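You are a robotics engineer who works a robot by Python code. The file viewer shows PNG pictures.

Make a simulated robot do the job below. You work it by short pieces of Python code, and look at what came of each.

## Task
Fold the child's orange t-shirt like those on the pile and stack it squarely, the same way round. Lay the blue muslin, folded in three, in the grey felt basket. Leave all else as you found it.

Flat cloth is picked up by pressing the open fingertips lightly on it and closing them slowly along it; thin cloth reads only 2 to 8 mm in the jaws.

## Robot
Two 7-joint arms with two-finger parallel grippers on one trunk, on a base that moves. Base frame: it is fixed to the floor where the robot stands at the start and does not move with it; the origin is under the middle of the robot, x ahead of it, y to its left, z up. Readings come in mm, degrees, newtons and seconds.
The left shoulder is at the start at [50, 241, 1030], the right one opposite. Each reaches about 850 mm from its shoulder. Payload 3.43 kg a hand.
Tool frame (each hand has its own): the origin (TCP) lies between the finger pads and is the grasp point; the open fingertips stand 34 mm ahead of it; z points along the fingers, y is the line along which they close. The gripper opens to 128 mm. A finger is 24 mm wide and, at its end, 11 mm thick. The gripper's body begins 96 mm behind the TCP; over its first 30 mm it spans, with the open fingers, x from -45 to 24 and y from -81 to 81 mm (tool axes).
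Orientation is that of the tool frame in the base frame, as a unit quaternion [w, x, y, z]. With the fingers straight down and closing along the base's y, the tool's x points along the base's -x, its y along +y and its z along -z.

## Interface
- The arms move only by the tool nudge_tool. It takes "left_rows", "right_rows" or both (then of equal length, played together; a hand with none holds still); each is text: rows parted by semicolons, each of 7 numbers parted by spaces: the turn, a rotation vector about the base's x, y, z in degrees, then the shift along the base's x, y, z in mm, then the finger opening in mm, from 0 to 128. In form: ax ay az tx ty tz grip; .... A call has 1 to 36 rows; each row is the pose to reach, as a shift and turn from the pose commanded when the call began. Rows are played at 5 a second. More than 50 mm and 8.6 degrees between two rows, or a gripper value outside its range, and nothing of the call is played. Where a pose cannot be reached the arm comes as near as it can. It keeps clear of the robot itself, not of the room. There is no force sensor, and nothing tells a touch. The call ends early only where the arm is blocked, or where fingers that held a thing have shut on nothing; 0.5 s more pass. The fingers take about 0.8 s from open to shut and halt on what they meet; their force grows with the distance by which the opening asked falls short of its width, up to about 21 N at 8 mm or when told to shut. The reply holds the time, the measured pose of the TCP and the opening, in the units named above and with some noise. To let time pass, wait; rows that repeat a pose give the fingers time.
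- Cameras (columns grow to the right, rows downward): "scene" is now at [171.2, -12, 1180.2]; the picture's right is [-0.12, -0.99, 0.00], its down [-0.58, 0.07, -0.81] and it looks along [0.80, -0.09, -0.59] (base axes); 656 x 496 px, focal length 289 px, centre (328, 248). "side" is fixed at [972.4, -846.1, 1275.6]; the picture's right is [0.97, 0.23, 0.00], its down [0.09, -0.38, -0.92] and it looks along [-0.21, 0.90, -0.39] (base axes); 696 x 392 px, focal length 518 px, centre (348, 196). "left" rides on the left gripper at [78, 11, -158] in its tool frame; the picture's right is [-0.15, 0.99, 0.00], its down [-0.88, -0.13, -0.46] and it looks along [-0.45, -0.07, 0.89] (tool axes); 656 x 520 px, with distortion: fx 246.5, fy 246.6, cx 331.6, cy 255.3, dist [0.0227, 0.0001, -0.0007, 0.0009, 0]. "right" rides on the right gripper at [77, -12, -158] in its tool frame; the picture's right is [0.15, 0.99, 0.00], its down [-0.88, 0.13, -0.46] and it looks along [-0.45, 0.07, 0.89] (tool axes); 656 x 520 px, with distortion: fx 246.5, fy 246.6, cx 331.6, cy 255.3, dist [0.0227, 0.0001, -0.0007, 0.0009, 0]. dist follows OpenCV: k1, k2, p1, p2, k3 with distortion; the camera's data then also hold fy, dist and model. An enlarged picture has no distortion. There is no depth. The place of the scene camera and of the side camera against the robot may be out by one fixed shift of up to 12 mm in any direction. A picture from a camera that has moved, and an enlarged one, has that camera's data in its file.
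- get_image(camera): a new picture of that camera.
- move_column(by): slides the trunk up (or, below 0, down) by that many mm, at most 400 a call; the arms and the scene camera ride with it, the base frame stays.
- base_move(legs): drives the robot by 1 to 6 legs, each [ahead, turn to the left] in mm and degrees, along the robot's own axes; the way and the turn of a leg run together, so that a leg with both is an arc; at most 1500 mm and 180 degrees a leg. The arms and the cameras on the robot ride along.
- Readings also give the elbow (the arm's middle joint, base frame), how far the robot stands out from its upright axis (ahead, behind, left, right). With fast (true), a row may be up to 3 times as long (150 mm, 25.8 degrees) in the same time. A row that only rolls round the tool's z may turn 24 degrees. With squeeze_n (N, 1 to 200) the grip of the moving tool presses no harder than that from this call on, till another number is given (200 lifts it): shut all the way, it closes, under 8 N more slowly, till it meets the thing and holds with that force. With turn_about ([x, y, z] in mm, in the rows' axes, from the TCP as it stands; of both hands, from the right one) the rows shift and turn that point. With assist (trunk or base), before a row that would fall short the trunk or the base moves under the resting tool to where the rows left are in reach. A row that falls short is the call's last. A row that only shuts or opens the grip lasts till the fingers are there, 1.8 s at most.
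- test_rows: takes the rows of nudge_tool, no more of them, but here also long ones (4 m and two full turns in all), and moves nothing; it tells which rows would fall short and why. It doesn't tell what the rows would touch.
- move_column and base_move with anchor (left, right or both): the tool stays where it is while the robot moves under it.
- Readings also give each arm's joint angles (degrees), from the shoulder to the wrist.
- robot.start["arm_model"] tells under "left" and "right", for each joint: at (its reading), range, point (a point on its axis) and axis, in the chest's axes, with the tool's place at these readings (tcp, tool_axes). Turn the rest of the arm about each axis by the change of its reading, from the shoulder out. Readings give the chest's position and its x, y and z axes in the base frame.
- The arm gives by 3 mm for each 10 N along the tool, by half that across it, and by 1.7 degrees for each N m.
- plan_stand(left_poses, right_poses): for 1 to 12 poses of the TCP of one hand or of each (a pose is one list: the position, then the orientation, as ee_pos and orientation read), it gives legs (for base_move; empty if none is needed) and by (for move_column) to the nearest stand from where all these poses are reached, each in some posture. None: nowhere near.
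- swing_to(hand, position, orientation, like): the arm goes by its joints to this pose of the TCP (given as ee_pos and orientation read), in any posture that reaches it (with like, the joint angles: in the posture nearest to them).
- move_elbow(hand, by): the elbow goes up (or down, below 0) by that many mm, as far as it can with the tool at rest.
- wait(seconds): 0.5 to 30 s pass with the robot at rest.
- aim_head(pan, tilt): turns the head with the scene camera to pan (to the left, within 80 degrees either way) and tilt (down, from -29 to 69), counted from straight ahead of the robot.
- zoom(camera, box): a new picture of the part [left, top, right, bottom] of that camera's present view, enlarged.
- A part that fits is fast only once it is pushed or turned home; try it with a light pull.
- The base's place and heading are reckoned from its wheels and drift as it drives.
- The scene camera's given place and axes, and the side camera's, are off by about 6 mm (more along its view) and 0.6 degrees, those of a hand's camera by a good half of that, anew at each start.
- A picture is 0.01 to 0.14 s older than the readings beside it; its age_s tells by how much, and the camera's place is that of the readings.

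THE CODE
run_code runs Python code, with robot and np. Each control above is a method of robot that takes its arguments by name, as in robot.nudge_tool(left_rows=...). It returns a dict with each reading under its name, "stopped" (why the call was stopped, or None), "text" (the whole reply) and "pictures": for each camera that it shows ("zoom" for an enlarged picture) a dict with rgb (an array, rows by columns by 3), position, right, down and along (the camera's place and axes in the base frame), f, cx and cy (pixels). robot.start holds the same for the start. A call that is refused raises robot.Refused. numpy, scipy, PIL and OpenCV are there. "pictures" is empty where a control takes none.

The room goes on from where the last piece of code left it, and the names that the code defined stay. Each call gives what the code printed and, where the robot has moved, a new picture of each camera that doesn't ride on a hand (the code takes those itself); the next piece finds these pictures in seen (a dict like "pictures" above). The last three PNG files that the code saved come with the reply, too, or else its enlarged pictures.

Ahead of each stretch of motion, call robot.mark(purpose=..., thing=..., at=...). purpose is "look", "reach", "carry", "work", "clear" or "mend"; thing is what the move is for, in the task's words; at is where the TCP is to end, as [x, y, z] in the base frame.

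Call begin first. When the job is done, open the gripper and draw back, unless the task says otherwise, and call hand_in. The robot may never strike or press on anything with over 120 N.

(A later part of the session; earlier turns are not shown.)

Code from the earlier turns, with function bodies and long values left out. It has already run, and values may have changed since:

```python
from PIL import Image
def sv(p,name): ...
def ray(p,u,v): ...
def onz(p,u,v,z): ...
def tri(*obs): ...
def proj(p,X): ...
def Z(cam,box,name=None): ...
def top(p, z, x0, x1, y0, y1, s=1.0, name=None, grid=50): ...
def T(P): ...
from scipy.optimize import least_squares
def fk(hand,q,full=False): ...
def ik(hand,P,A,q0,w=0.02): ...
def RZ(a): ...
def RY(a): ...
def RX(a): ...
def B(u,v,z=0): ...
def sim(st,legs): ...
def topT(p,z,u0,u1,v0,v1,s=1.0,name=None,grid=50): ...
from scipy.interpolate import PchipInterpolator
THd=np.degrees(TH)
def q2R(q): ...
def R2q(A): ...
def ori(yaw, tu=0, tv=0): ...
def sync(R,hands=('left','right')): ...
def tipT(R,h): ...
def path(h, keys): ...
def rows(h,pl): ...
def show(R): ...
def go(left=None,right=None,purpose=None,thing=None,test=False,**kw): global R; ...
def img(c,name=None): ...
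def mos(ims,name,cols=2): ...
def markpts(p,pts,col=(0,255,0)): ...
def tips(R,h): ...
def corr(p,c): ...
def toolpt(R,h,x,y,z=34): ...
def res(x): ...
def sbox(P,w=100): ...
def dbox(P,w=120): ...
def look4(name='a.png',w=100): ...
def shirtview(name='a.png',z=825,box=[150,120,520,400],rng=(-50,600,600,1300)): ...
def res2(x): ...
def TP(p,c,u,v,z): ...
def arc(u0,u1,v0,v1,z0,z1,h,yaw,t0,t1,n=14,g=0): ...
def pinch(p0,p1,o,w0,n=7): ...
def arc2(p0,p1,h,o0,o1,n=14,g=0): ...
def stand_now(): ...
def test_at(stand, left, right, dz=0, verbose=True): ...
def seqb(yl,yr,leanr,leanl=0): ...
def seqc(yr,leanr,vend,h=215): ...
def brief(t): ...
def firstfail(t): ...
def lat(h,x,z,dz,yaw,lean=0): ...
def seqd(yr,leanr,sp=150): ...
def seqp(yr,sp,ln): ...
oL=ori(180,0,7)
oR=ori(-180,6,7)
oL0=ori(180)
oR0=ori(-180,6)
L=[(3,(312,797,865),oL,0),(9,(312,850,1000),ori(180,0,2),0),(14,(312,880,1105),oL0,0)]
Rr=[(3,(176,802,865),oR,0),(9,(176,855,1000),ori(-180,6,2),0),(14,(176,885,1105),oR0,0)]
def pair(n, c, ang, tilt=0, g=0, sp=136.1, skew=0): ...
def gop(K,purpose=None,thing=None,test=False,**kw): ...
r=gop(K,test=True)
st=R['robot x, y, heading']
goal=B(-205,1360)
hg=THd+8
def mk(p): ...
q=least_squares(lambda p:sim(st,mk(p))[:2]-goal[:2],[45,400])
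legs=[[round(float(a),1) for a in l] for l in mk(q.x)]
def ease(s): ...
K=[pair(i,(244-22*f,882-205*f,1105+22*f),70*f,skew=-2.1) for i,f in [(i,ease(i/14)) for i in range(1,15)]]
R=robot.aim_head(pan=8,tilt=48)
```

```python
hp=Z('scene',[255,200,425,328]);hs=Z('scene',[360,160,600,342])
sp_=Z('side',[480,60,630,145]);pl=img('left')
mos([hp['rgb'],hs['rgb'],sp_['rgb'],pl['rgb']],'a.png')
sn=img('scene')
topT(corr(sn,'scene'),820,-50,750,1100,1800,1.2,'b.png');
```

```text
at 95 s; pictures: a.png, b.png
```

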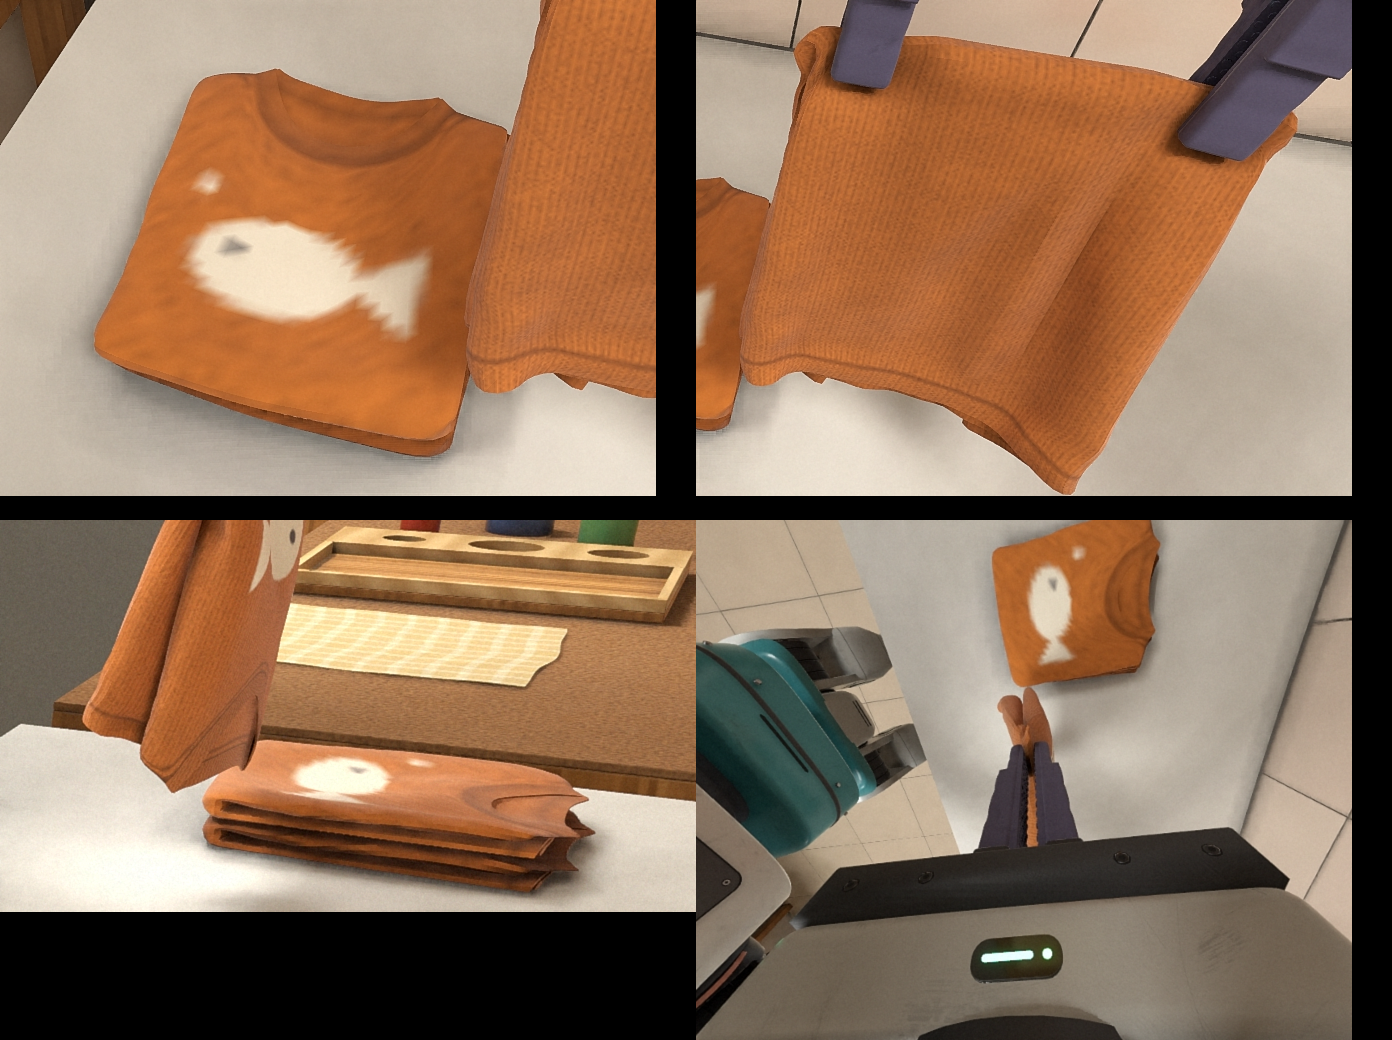

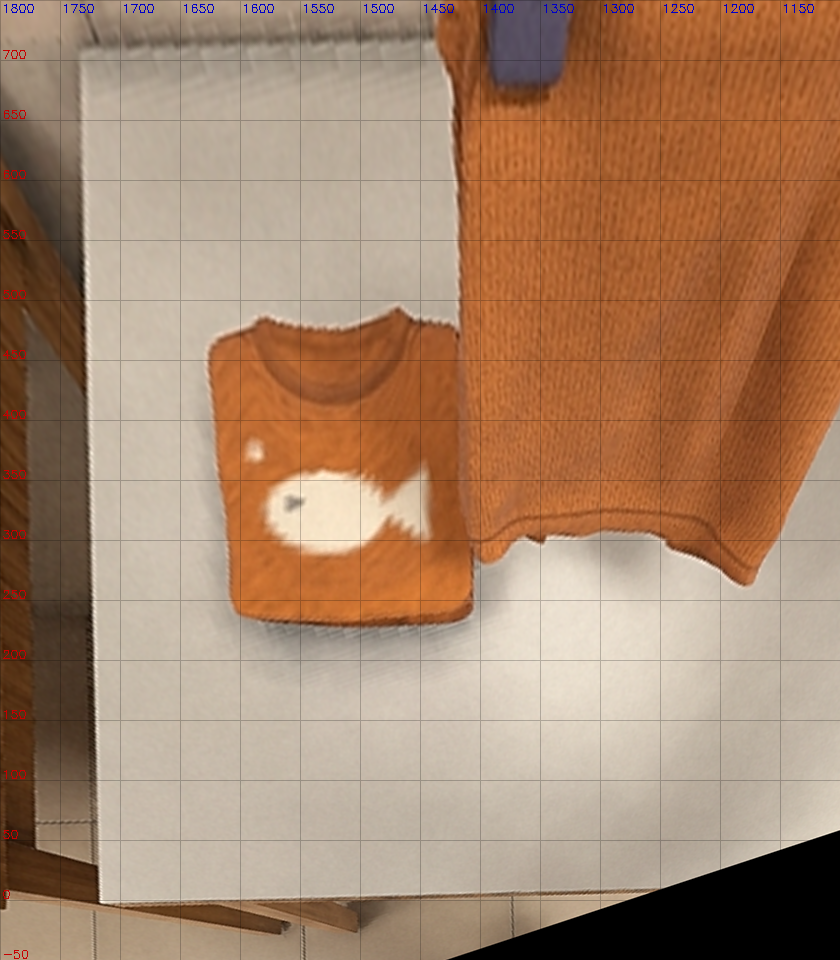

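```python
zl=Z('left',[270,0,490,174],'a.png')
H_=corr(hp,'scene');L_=corr(pl,'left')
for nm,p1,p2 in [('eye',(232,246),(1052-696,583-520)),('bubble',(208,182),(1078-696,552-520)),('collarR',(440,98),(1154-696,636-520))]:
    X,e=tri((H_,*p1),(L_,*p2));print(nm,T(X),e)
a_=topT(H_,868,170,500,1340,1660,2,None,25);b_=topT(corr(zl,'left'),868,170,500,1340,1660,2,None,25);mos([a_,b_],'b.png')
```

```text
eye [ 304.6 1545.6  855.8] [0.5, 0.5]
bubble [ 343.3 1574.6  857.5] [0.2, 0.2]
collarR [ 464.2 1460.6  849.4] [4.5, 4.5]
at 95 s; pictures: a.png, b.png
```

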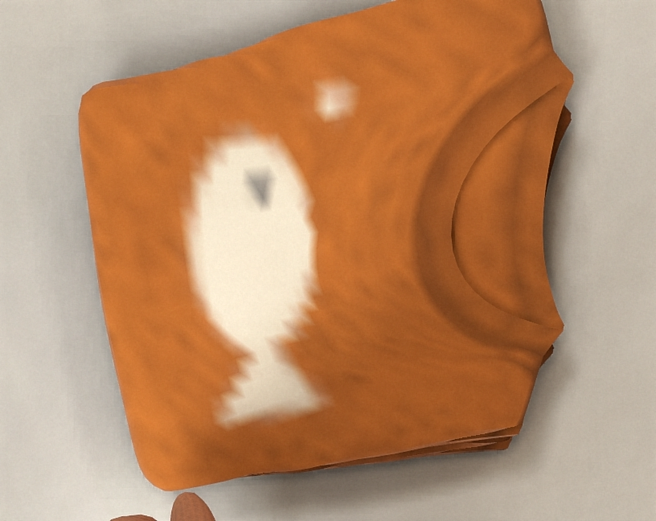

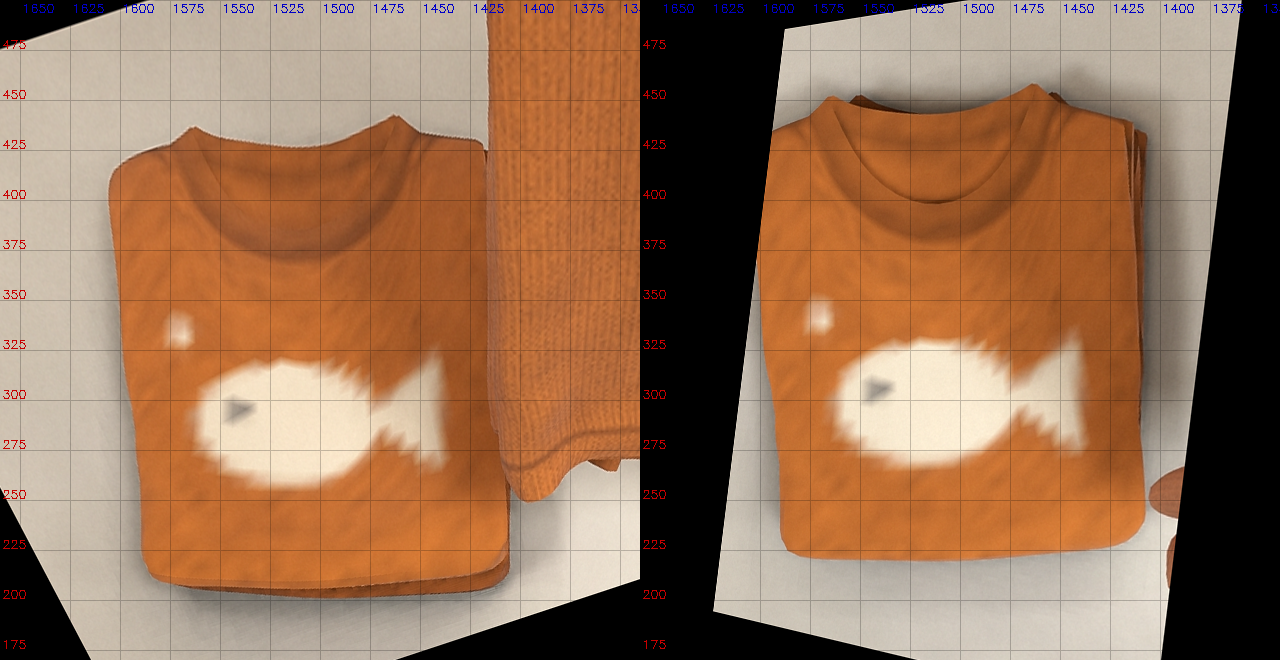

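```python
def vc(u): return 1502.5+(u-222)*np.tan(np.radians(3.2))
def dense(keys,start):
    ts=[0]+[k[0] for k in keys];X=np.array([start]+[k[1:] for k in keys],float)
    Y=PchipInterpolator(ts,X)(np.arange(1,ts[-1]+1))
    return [pair(i+1,y[:3],y[3],y[4],y[5],skew=-2.1) for i,y in enumerate(Y)]
c0=(tipT(R,'left')+tipT(R,'right'))/2;d=tipT(R,'left')-tipT(R,'right');a0=np.degrees(np.arctan2(d[1],d[0]))+2.1;print(c0,a0)
k1=[(6,360,1440,1122,92.5,4,0),(12,462,vc(462),1104,93.2,8,0),(14,468,vc(468),1092,93.2,8,0)]
k2=[(2,462,vc(462),1076,93.2,8,0),(5,425,vc(425),1046,93.2,12,0),(11,345,vc(345),968,93.2,24,0),(16,282,vc(282),910,93.2,34,0),(19,260,vc(260),890,93.2,38,0)]
K1=dense(k1,list(c0)+[a0,0,0])
Kall=dense(k1+[(k[0]+14,)+k[1:] for k in k2]+[(34,246,vc(246),885,93.2,40,0),(35,225,vc(225),888,93.2,35,0),(36,180,vc(180),900,93.2,20,0)],list(c0)+[a0,0,0])
r=gop(Kall,test=True)
```

```text
[ 251.75 1316.35 1127.55] 91.38436620106725
left hand would fall short: row 9, 10, 11, 12, 13, 14, 15, 16, 17 (row 9: joint 4 at its end (1 is at the shoulder); short by 23.0 mm and 1.0 degrees; another posture of the arm reaches the last pose; with assist the robot looks for a place from which the rows are in reach)
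right hand would fall short: row 10, 11, 12, 13, 14, 15, 16, 17 (row 10: the arm is stretched; short by 7.0 mm and 0.0 degrees; another posture of the arm reaches the last pose; with assist the robot looks for a place from which the rows are in reach)
at 95 s; pictures: scene, side
```

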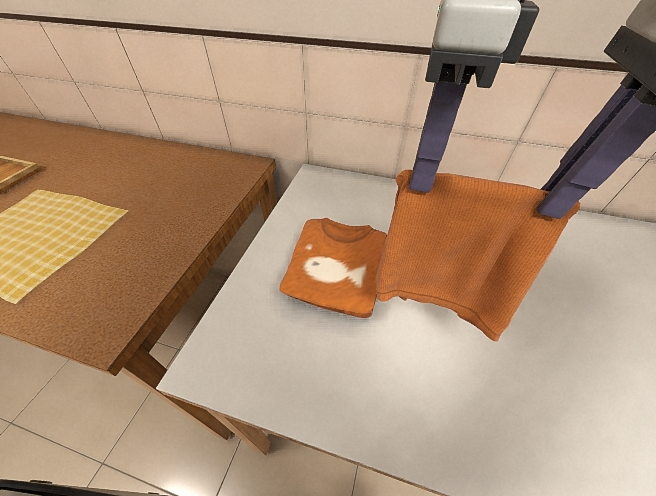

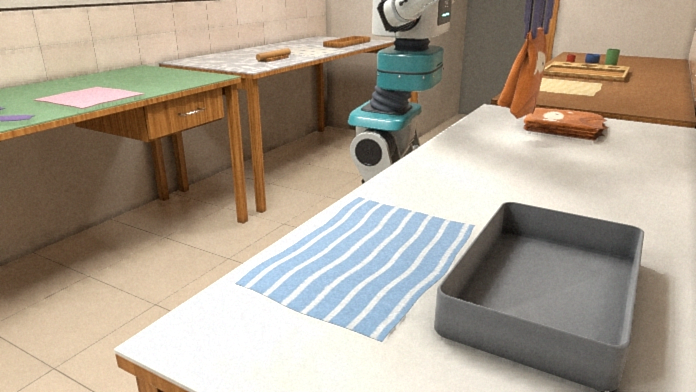

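```python
k1=[(6,350,1440,1122,92.5,13,0),(12,444,vc(458),1106,93.2,25,0),(14,450,vc(464),1096,93.2,25,0)]
k2=[(2,446,vc(460),1076,93.2,25,0),(5,415,vc(425),1044,93.2,25,0),(11,342,vc(345),968,93.2,30,0),(16,282,vc(282),910,93.2,36,0),(19,260,vc(260),890,93.2,38,0)]
K1=dense(k1,list(c0)+[a0,0,0])
Kall=dense(k1+[(k[0]+14,)+k[1:] for k in k2]+[(34,246,vc(246),885,93.2,40,0),(35,225,vc(225),888,93.2,35,0),(36,180,vc(180),900,93.2,20,0)],list(c0)+[a0,0,0])
r=gop(Kall,test=True)
if 'every row' in r['text']:
    gop(K1,'carry','orange t-shirt')
    a=Z('side',[500,30,680,150]);b=Z('scene',[230,130,470,330]);pl=img('left');pr=img('right');mos([a['rgb'],b['rgb'],pl['rgb'],pr['rgb']],'a.png')
```

```text
every row is in reach
t 98.7 stopped None
left tip [ 448.6 1583.3 1096.1] cmd [ 448.7 1584.1 1096. ] w 7.0 q [120.6, 10.1, -121.4, 56.0, -64.7, 67.0, 122.6]
right tip [ 451.7 1447.7 1095.8] cmd [ 451.3 1448.  1096. ] w 7.4 q [107.8, 8.3, -91.7, 58.2, -93.1, 81.3, -33.5]
robot [-206.2 1364.1] 10.3 chest z 1188.5
at 99 s; pictures: scene, side, a.png
```

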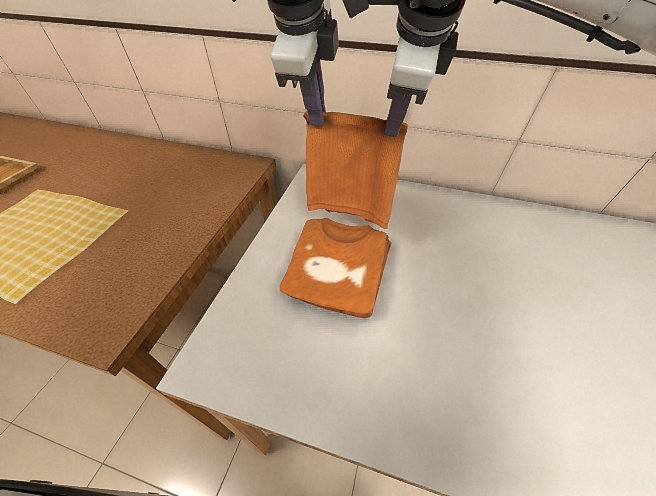

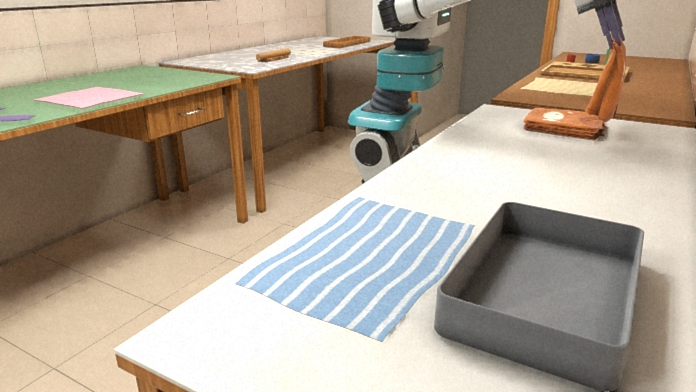

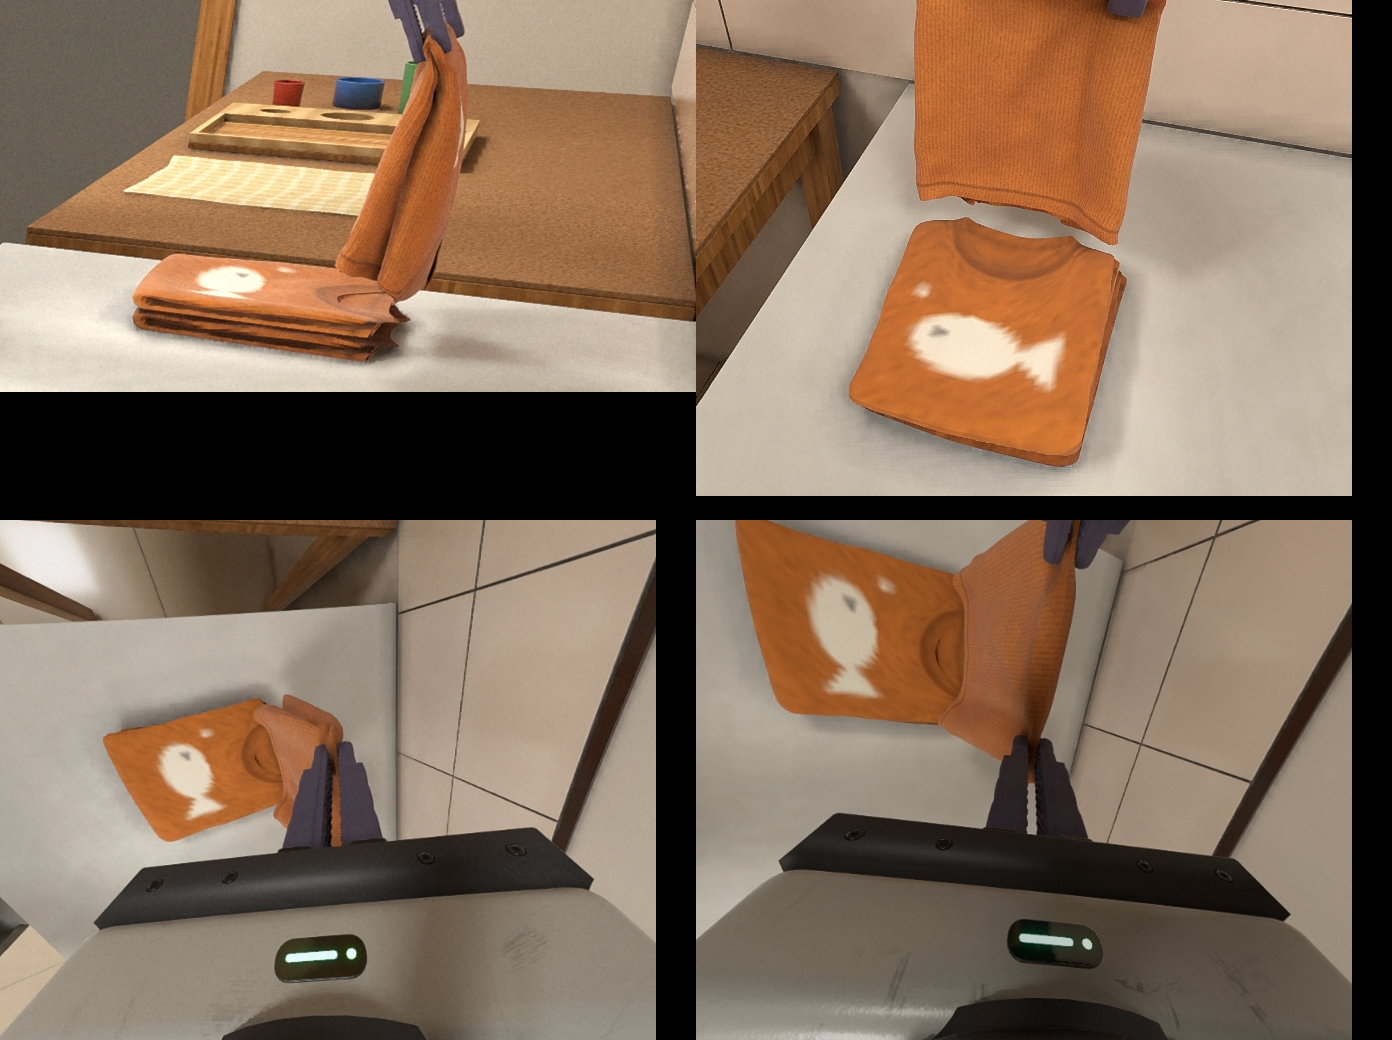

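```python
H_=corr(b,'scene');L_=corr(pl,'left');R_=corr(pr,'right')
for nm,obs in [('hemL',[(H_,921-696,199),(L_,255,713-520),(R_,953-696,577-520)]),('hemR',[(H_,1115-696,243),(L_,274,820-520),(R_,940-696,722-520)]),
               ('eye',[(H_,938-696,330),(L_,186,756-520),(R_,850-696,602-520)]),('bubble',[(H_,922-696,290),(L_,207,733-520),(R_,886-696,584-520)])]:
    X,e=tri(*obs);print(nm,T(X),e)
k2=[(2,478,vc(480),1080,93.2,27,0),(4,490,vc(480),1052,93.2,28,0),(6,478,vc(474),1040,93.2,28,0),(9,425,vc(430),1032,93.2,28,0),(15,342,vc(345),966,93.2,31,0),(20,282,vc(282),910,93.2,36,0),(23,260,vc(260),892,93.2,38,0)]
K2=dense(k2,list(k1[-1][1:]));r=gop(K2,test=True)
```

```text
hemL [ 412.8 1598.2  900.5] [1.9, 2.8, 2.7]
hemR [ 405.9 1422.4  906.3] [2.6, 2.2, 4.5]
eye [ 305.9 1545.8  855.9] [0.5, 2.0, 1.7]
bubble [ 343.1 1574.7  858.3] [0.5, 2.5, 2.1]
every row is in reach
at 99 s; pictures: scene, side
```

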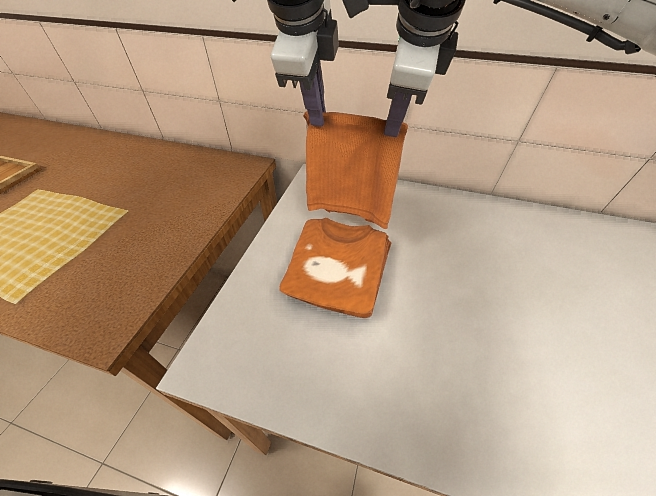

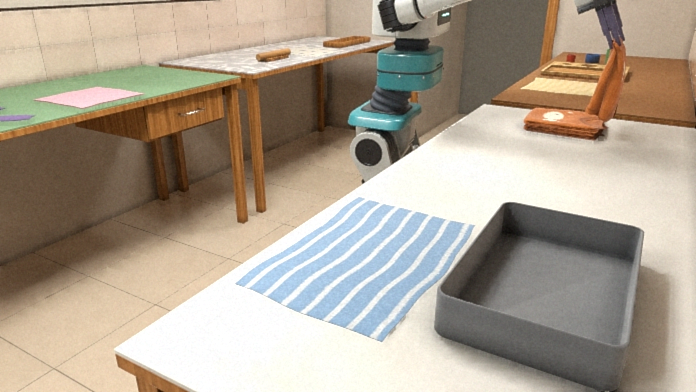

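```python
k2=[(3,486,vc(480),1078,93.2,28,0),(6,497,vc(478),1040,93.2,30,0),(8,482,vc(470),1034,93.2,30,0),(12,412,vc(425),1026,93.2,30,0),(14,385,vc(395),1002,93.2,30,0)]
K2=dense(k2,list(k1[-1][1:]));r=gop(K2,test=True)
def look_pile():
    global a,b,pl,pr
    a=Z('side',[500,60,640,140]);b=Z('scene',[240,160,440,330]);pl=img('left');pr=img('right');mos([a['rgb'],b['rgb'],pl['rgb'],pr['rgb']],'a.png')
if 'every row' in r['text']:
    gop(K2,'carry','orange t-shirt');look_pile()
```

```text
every row is in reach
t 102.5 stopped None
left tip [ 382.8 1580.1 1001.7] cmd [ 383.7 1580.2 1002. ] w 7.0 q [122.5, 21.9, -127.0, 92.0, -86.7, 50.7, 151.5]
right tip [ 386.4 1443.7 1001.5] cmd [ 386.3 1444.1 1002. ] w 7.0 q [104.0, 17.6, -99.8, 90.0, -105.5, 73.2, -8.2]
robot [-206.3 1364.1] 10.3 chest z 1188.0
at 103 s; pictures: scene, side, a.png
```

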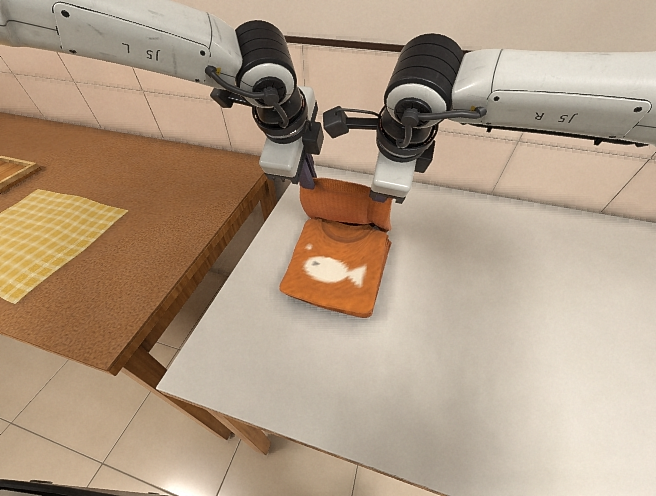

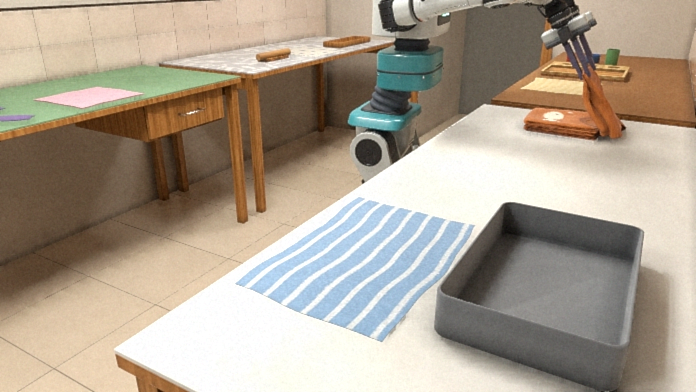

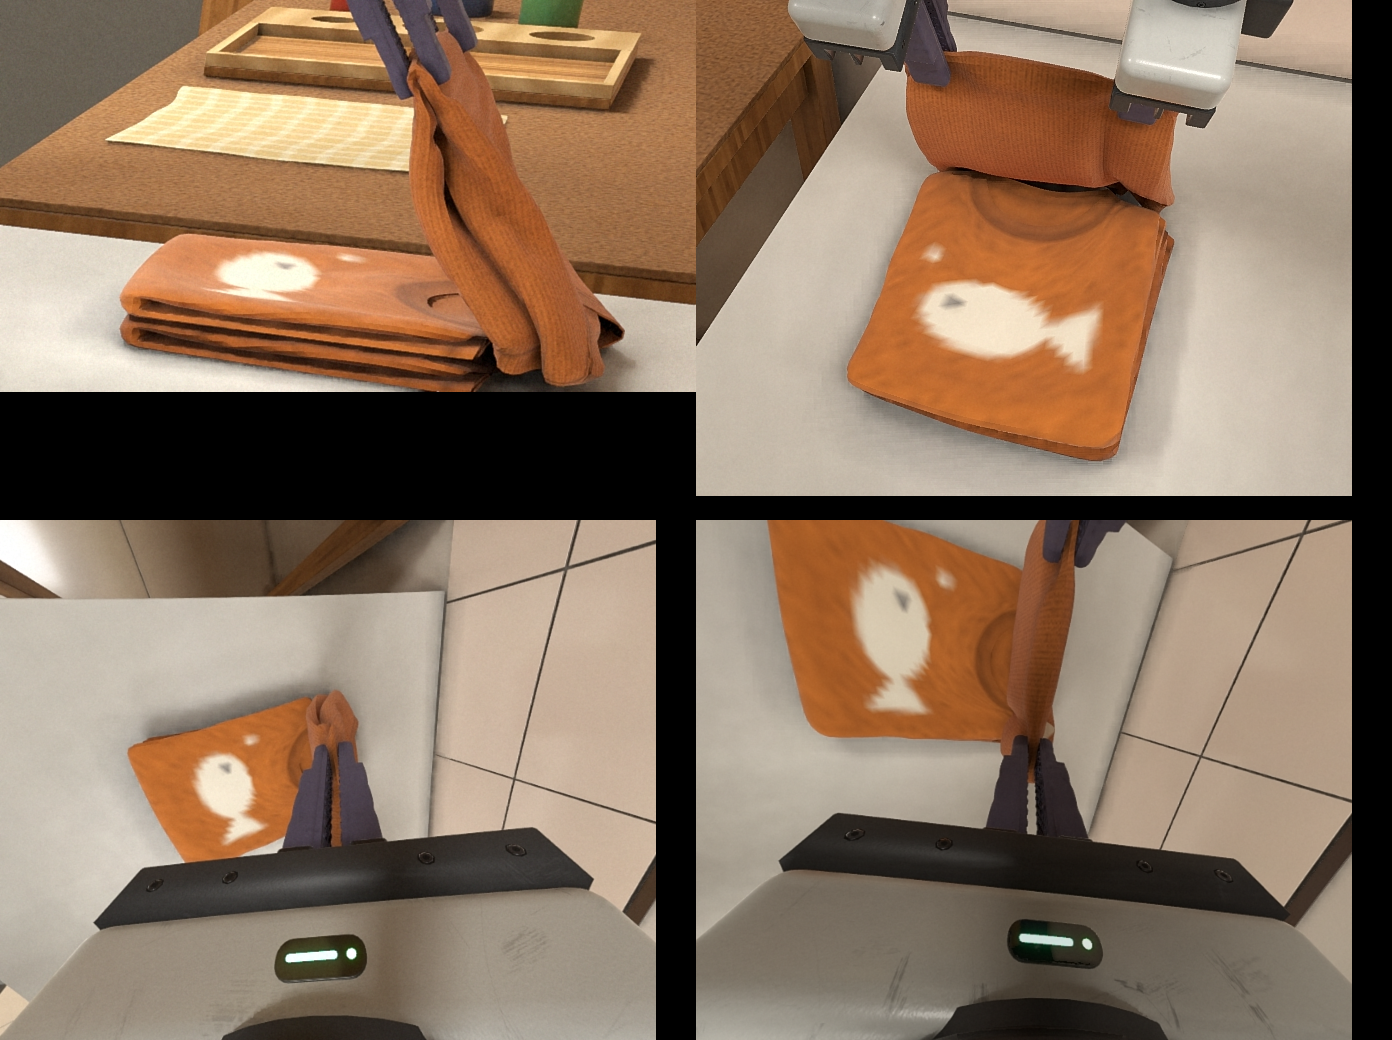

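```python
k3=[(3,350,vc(355),992,93.2,32,0),(7,298,vc(300),950,93.2,35,0),(10,268,vc(268),912,93.2,38,0),(12,258,vc(258),896,93.2,40,0)]
K3=dense(k3,list(k2[-1][1:]));r=gop(K3,test=True)
if 'every row' in r['text']:
    gop(K3,'carry','orange t-shirt');look_pile()
    a_=topT(corr(pl,'left'),880,170,500,1340,1660,2,None,25);b_=topT(corr(pr,'right'),880,170,500,1340,1660,2,None,25);mos([a_,b_],'b.png')
```

```text
every row is in reach
t 105.8 stopped None
left tip [ 256.6 1572.1  896.3] cmd [ 256.7 1572.6  896. ] w 7.0 q [73.0, 43.7, -90.7, 128.8, -147.0, 80.8, 172.2]
right tip [ 259. 1436.  896.] cmd [ 259.3 1436.5  896. ] w 7.0 q [96.5, 12.9, -112.9, 119.4, -134.2, 82.0, 31.4]
robot [-206.2 1364.1] 10.3 chest z 1188.7
at 106 s; pictures: scene, side, a.png, b.png
```

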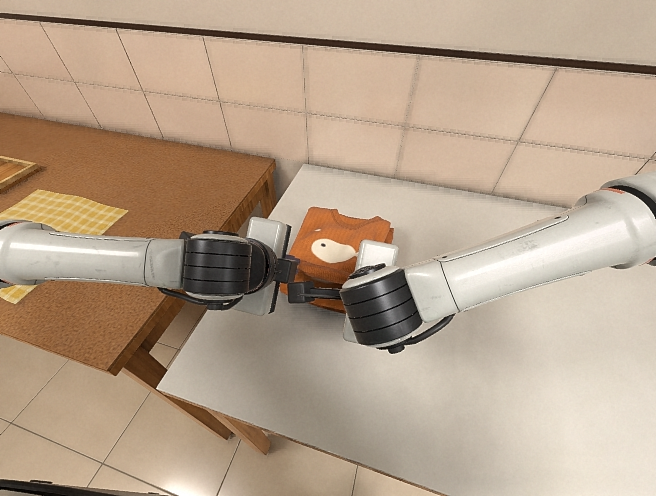

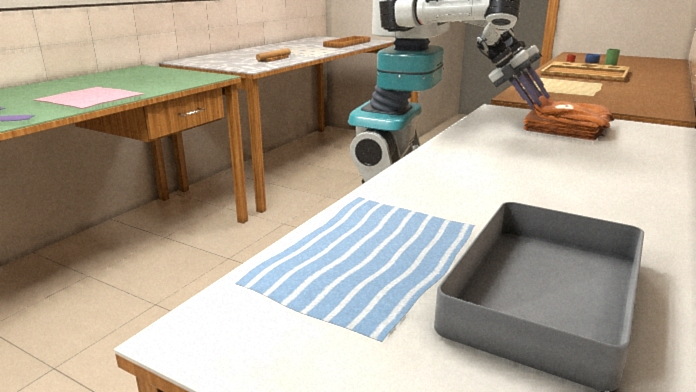

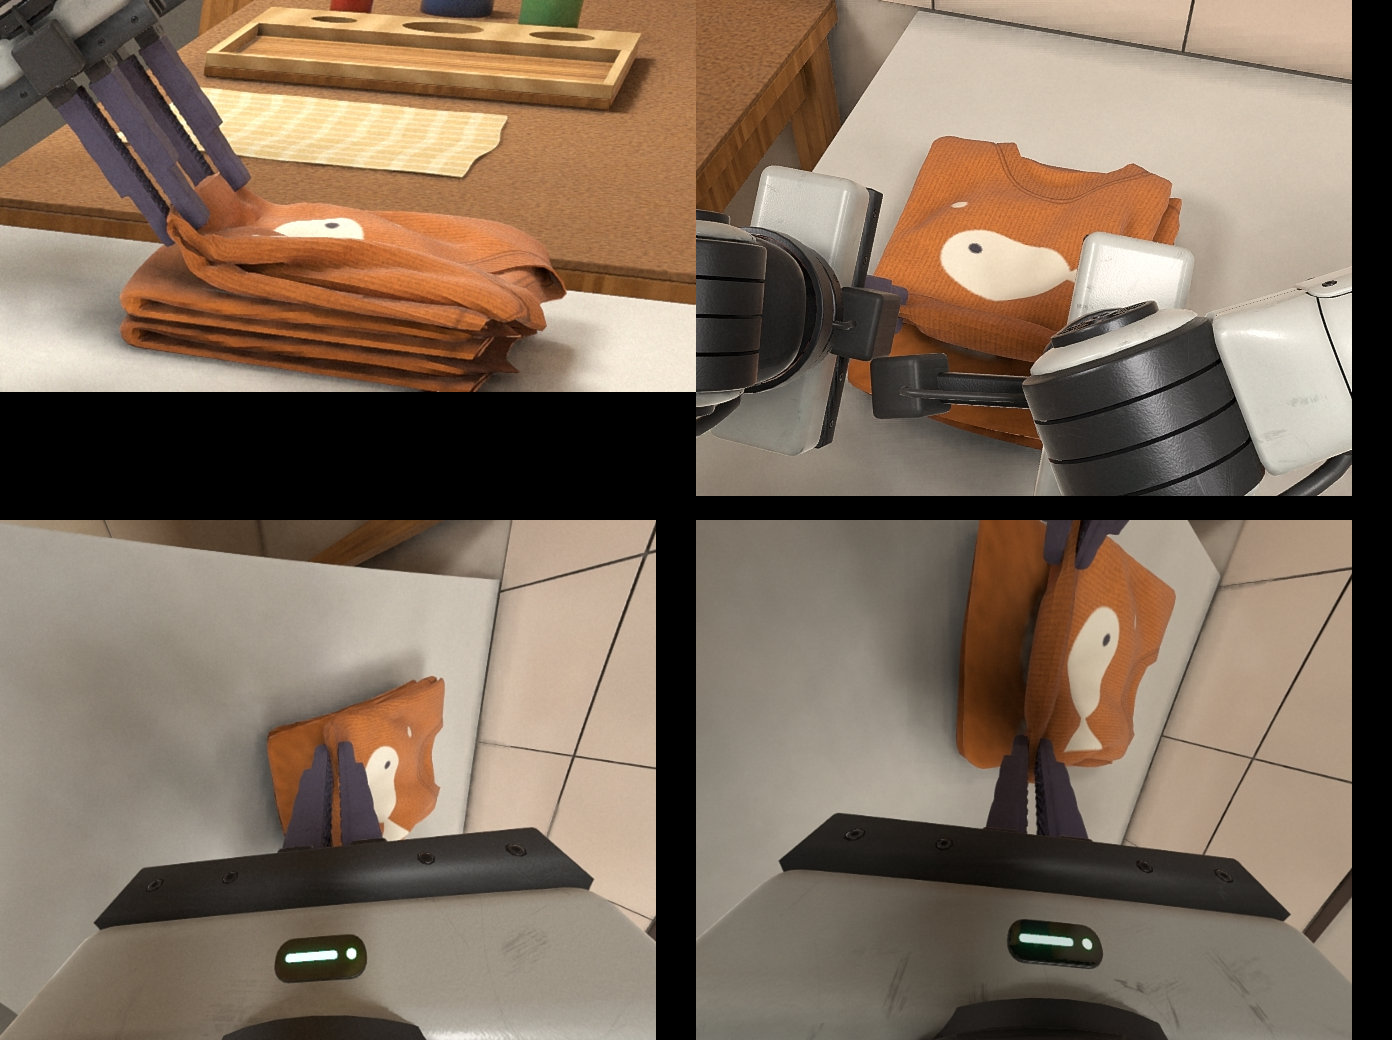

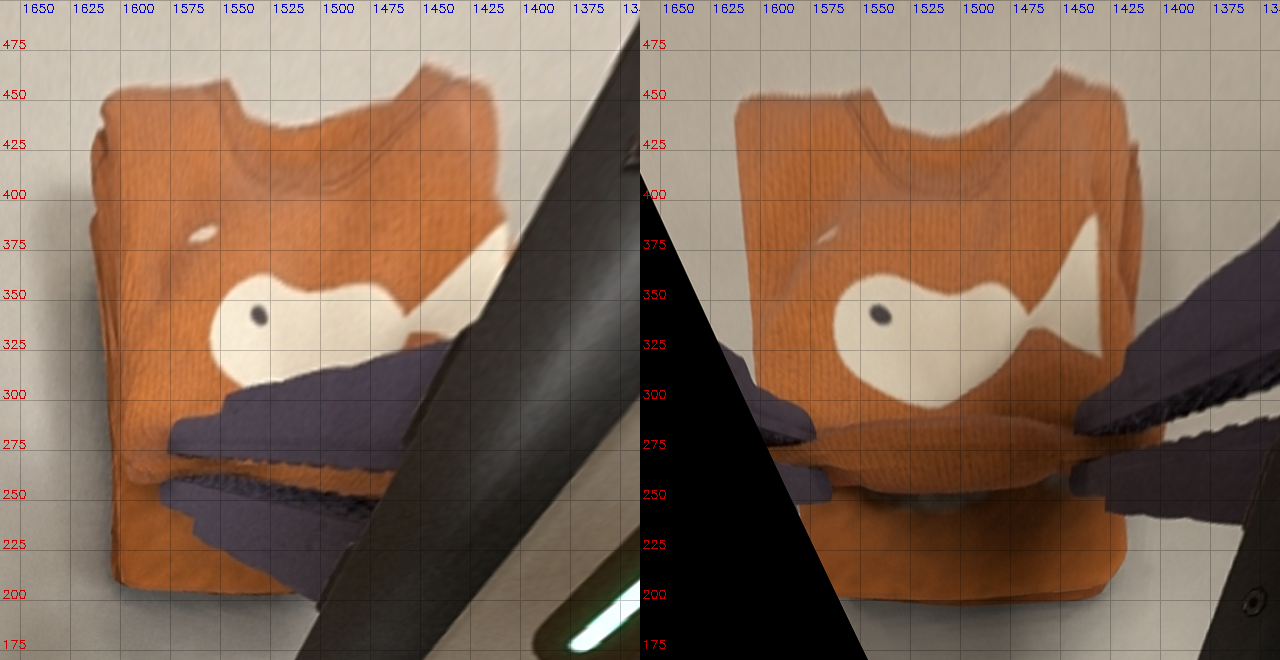

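```python
k4=[(2,249,vc(249),888,93.2,39,0),(4,243,vc(243),879,93.2,38,0)]
K4=dense(k4,list(k3[-1][1:]))
k5=[(3,232,vc(232),884,93.2,33,36),(7,188,vc(188),890,93.2,20,46),(11,160,vc(160),950,93.2,6,46)]
r=gop(dense(k4+[(k[0]+4,)+k[1:] for k in k5],list(k3[-1][1:])),test=True)
if 'every row' in r['text']:
    gop(K4,'carry','orange t-shirt');look_pile();print(R['left_elbow'],R['right_elbow'])
    a_=topT(corr(pl,'left'),875,170,500,1340,1660,2,None,25);b_=topT(corr(pr,'right'),875,170,500,1340,1660,2,None,25);mos([a_,b_],'b.png')
```

```text
every row is in reach
t 107.0 stopped None
left tip [ 241.7 1571.1  879.6] cmd [ 241.7 1571.7  879. ] w 7.0 q [69.0, 44.1, -89.2, 129.7, -148.0, 81.9, 171.4]
right tip [ 244.2 1435.6  879.1] cmd [ 244.3 1435.6  879. ] w 7.4 q [94.5, 12.1, -113.7, 120.0, -135.1, 82.2, 33.2]
robot [-206.2 1364.1] 10.3 chest z 1188.5
[1045.0, 1415.0, 1103.9] [1048.0, 679.0, 1204.0]
at 107 s; pictures: scene, side, a.png, b.png
```

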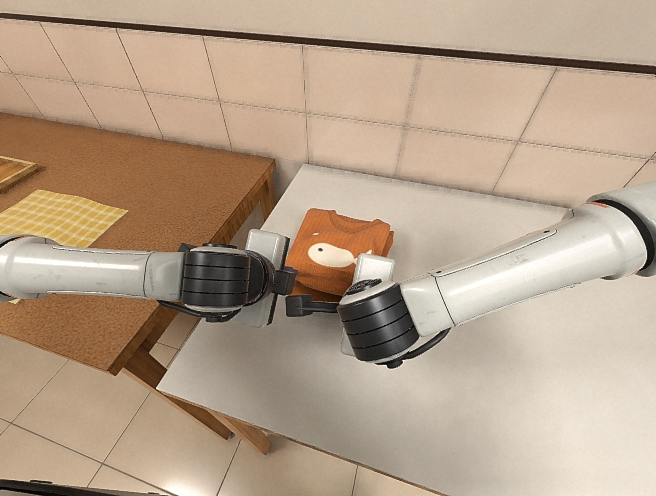

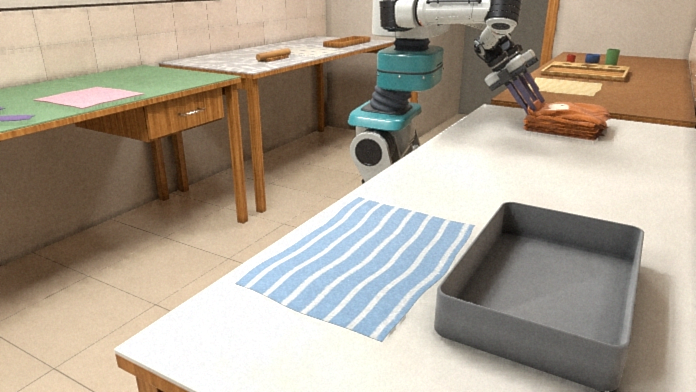

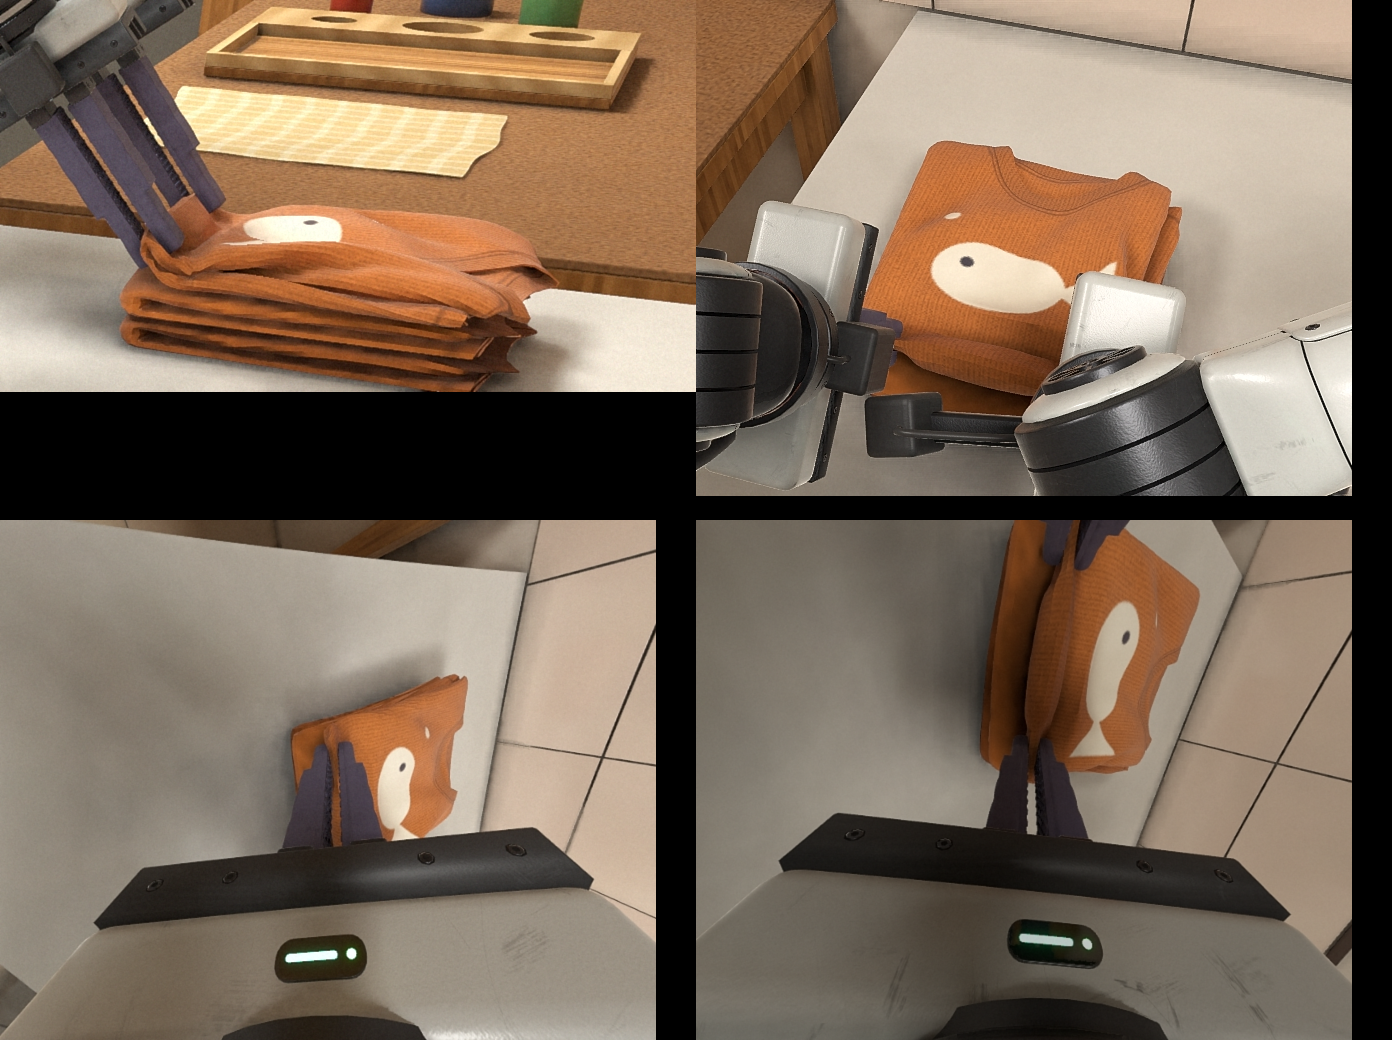

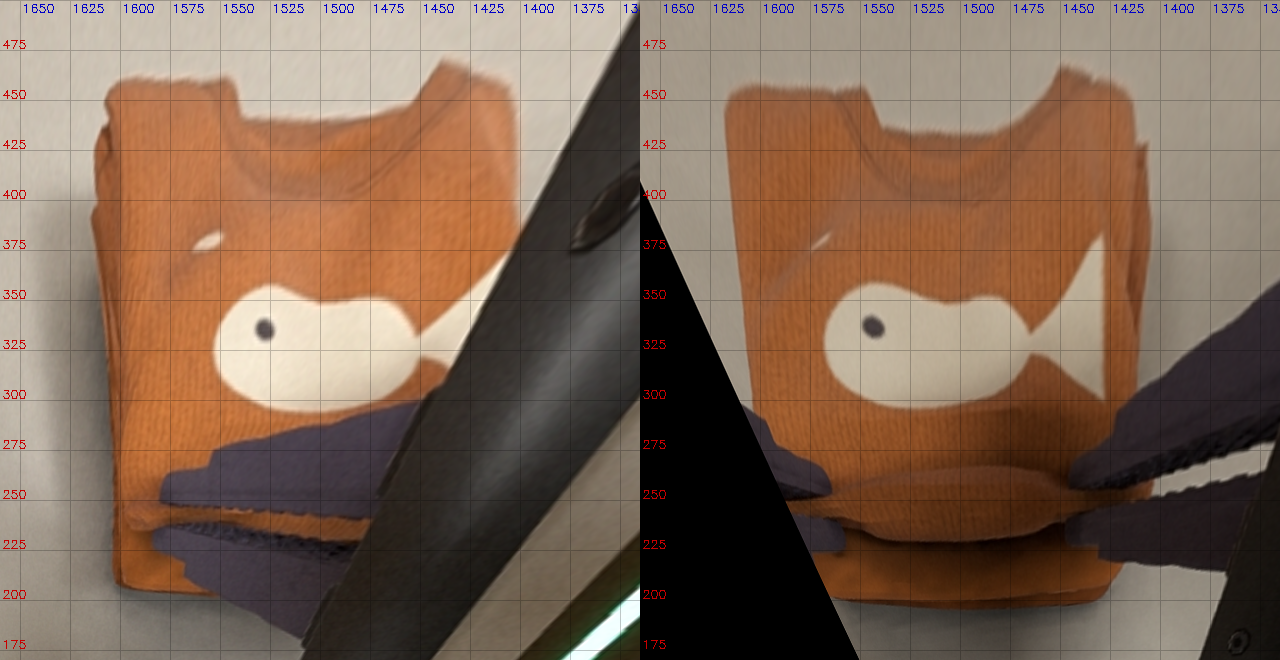

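```python
K5=dense(k5,list(k4[-1][1:]))
gop(K5,'clear','orange t-shirt');look_pile()
a_=topT(corr(pl,'left'),880,170,500,1340,1660,2,None,25);b_=topT(corr(pr,'right'),880,170,500,1340,1660,2,None,25);mos([a_,b_],'b.png')
z=Z('side',[515,90,620,149]);Image.fromarray(z['rgb']).resize((1392,784),Image.LANCZOS).save('c.png')
```

```text
t 109.7 stopped None
left tip [ 158.1 1566.6  950.6] cmd [ 158.7 1567.1  950. ] w 45.8 q [80.7, 39.5, -73.4, 121.2, -96.6, 100.8, 162.3]
right tip [ 160.9 1430.7  950.3] cmd [ 161.3 1431.   950. ] w 46.1 q [99.0, 19.3, -93.1, 114.3, -89.4, 81.9, 12.0]
robot [-206.3 1364.1] 10.3 chest z 1187.9
at 110 s; pictures: scene, side, a.png, b.png, c.png
```

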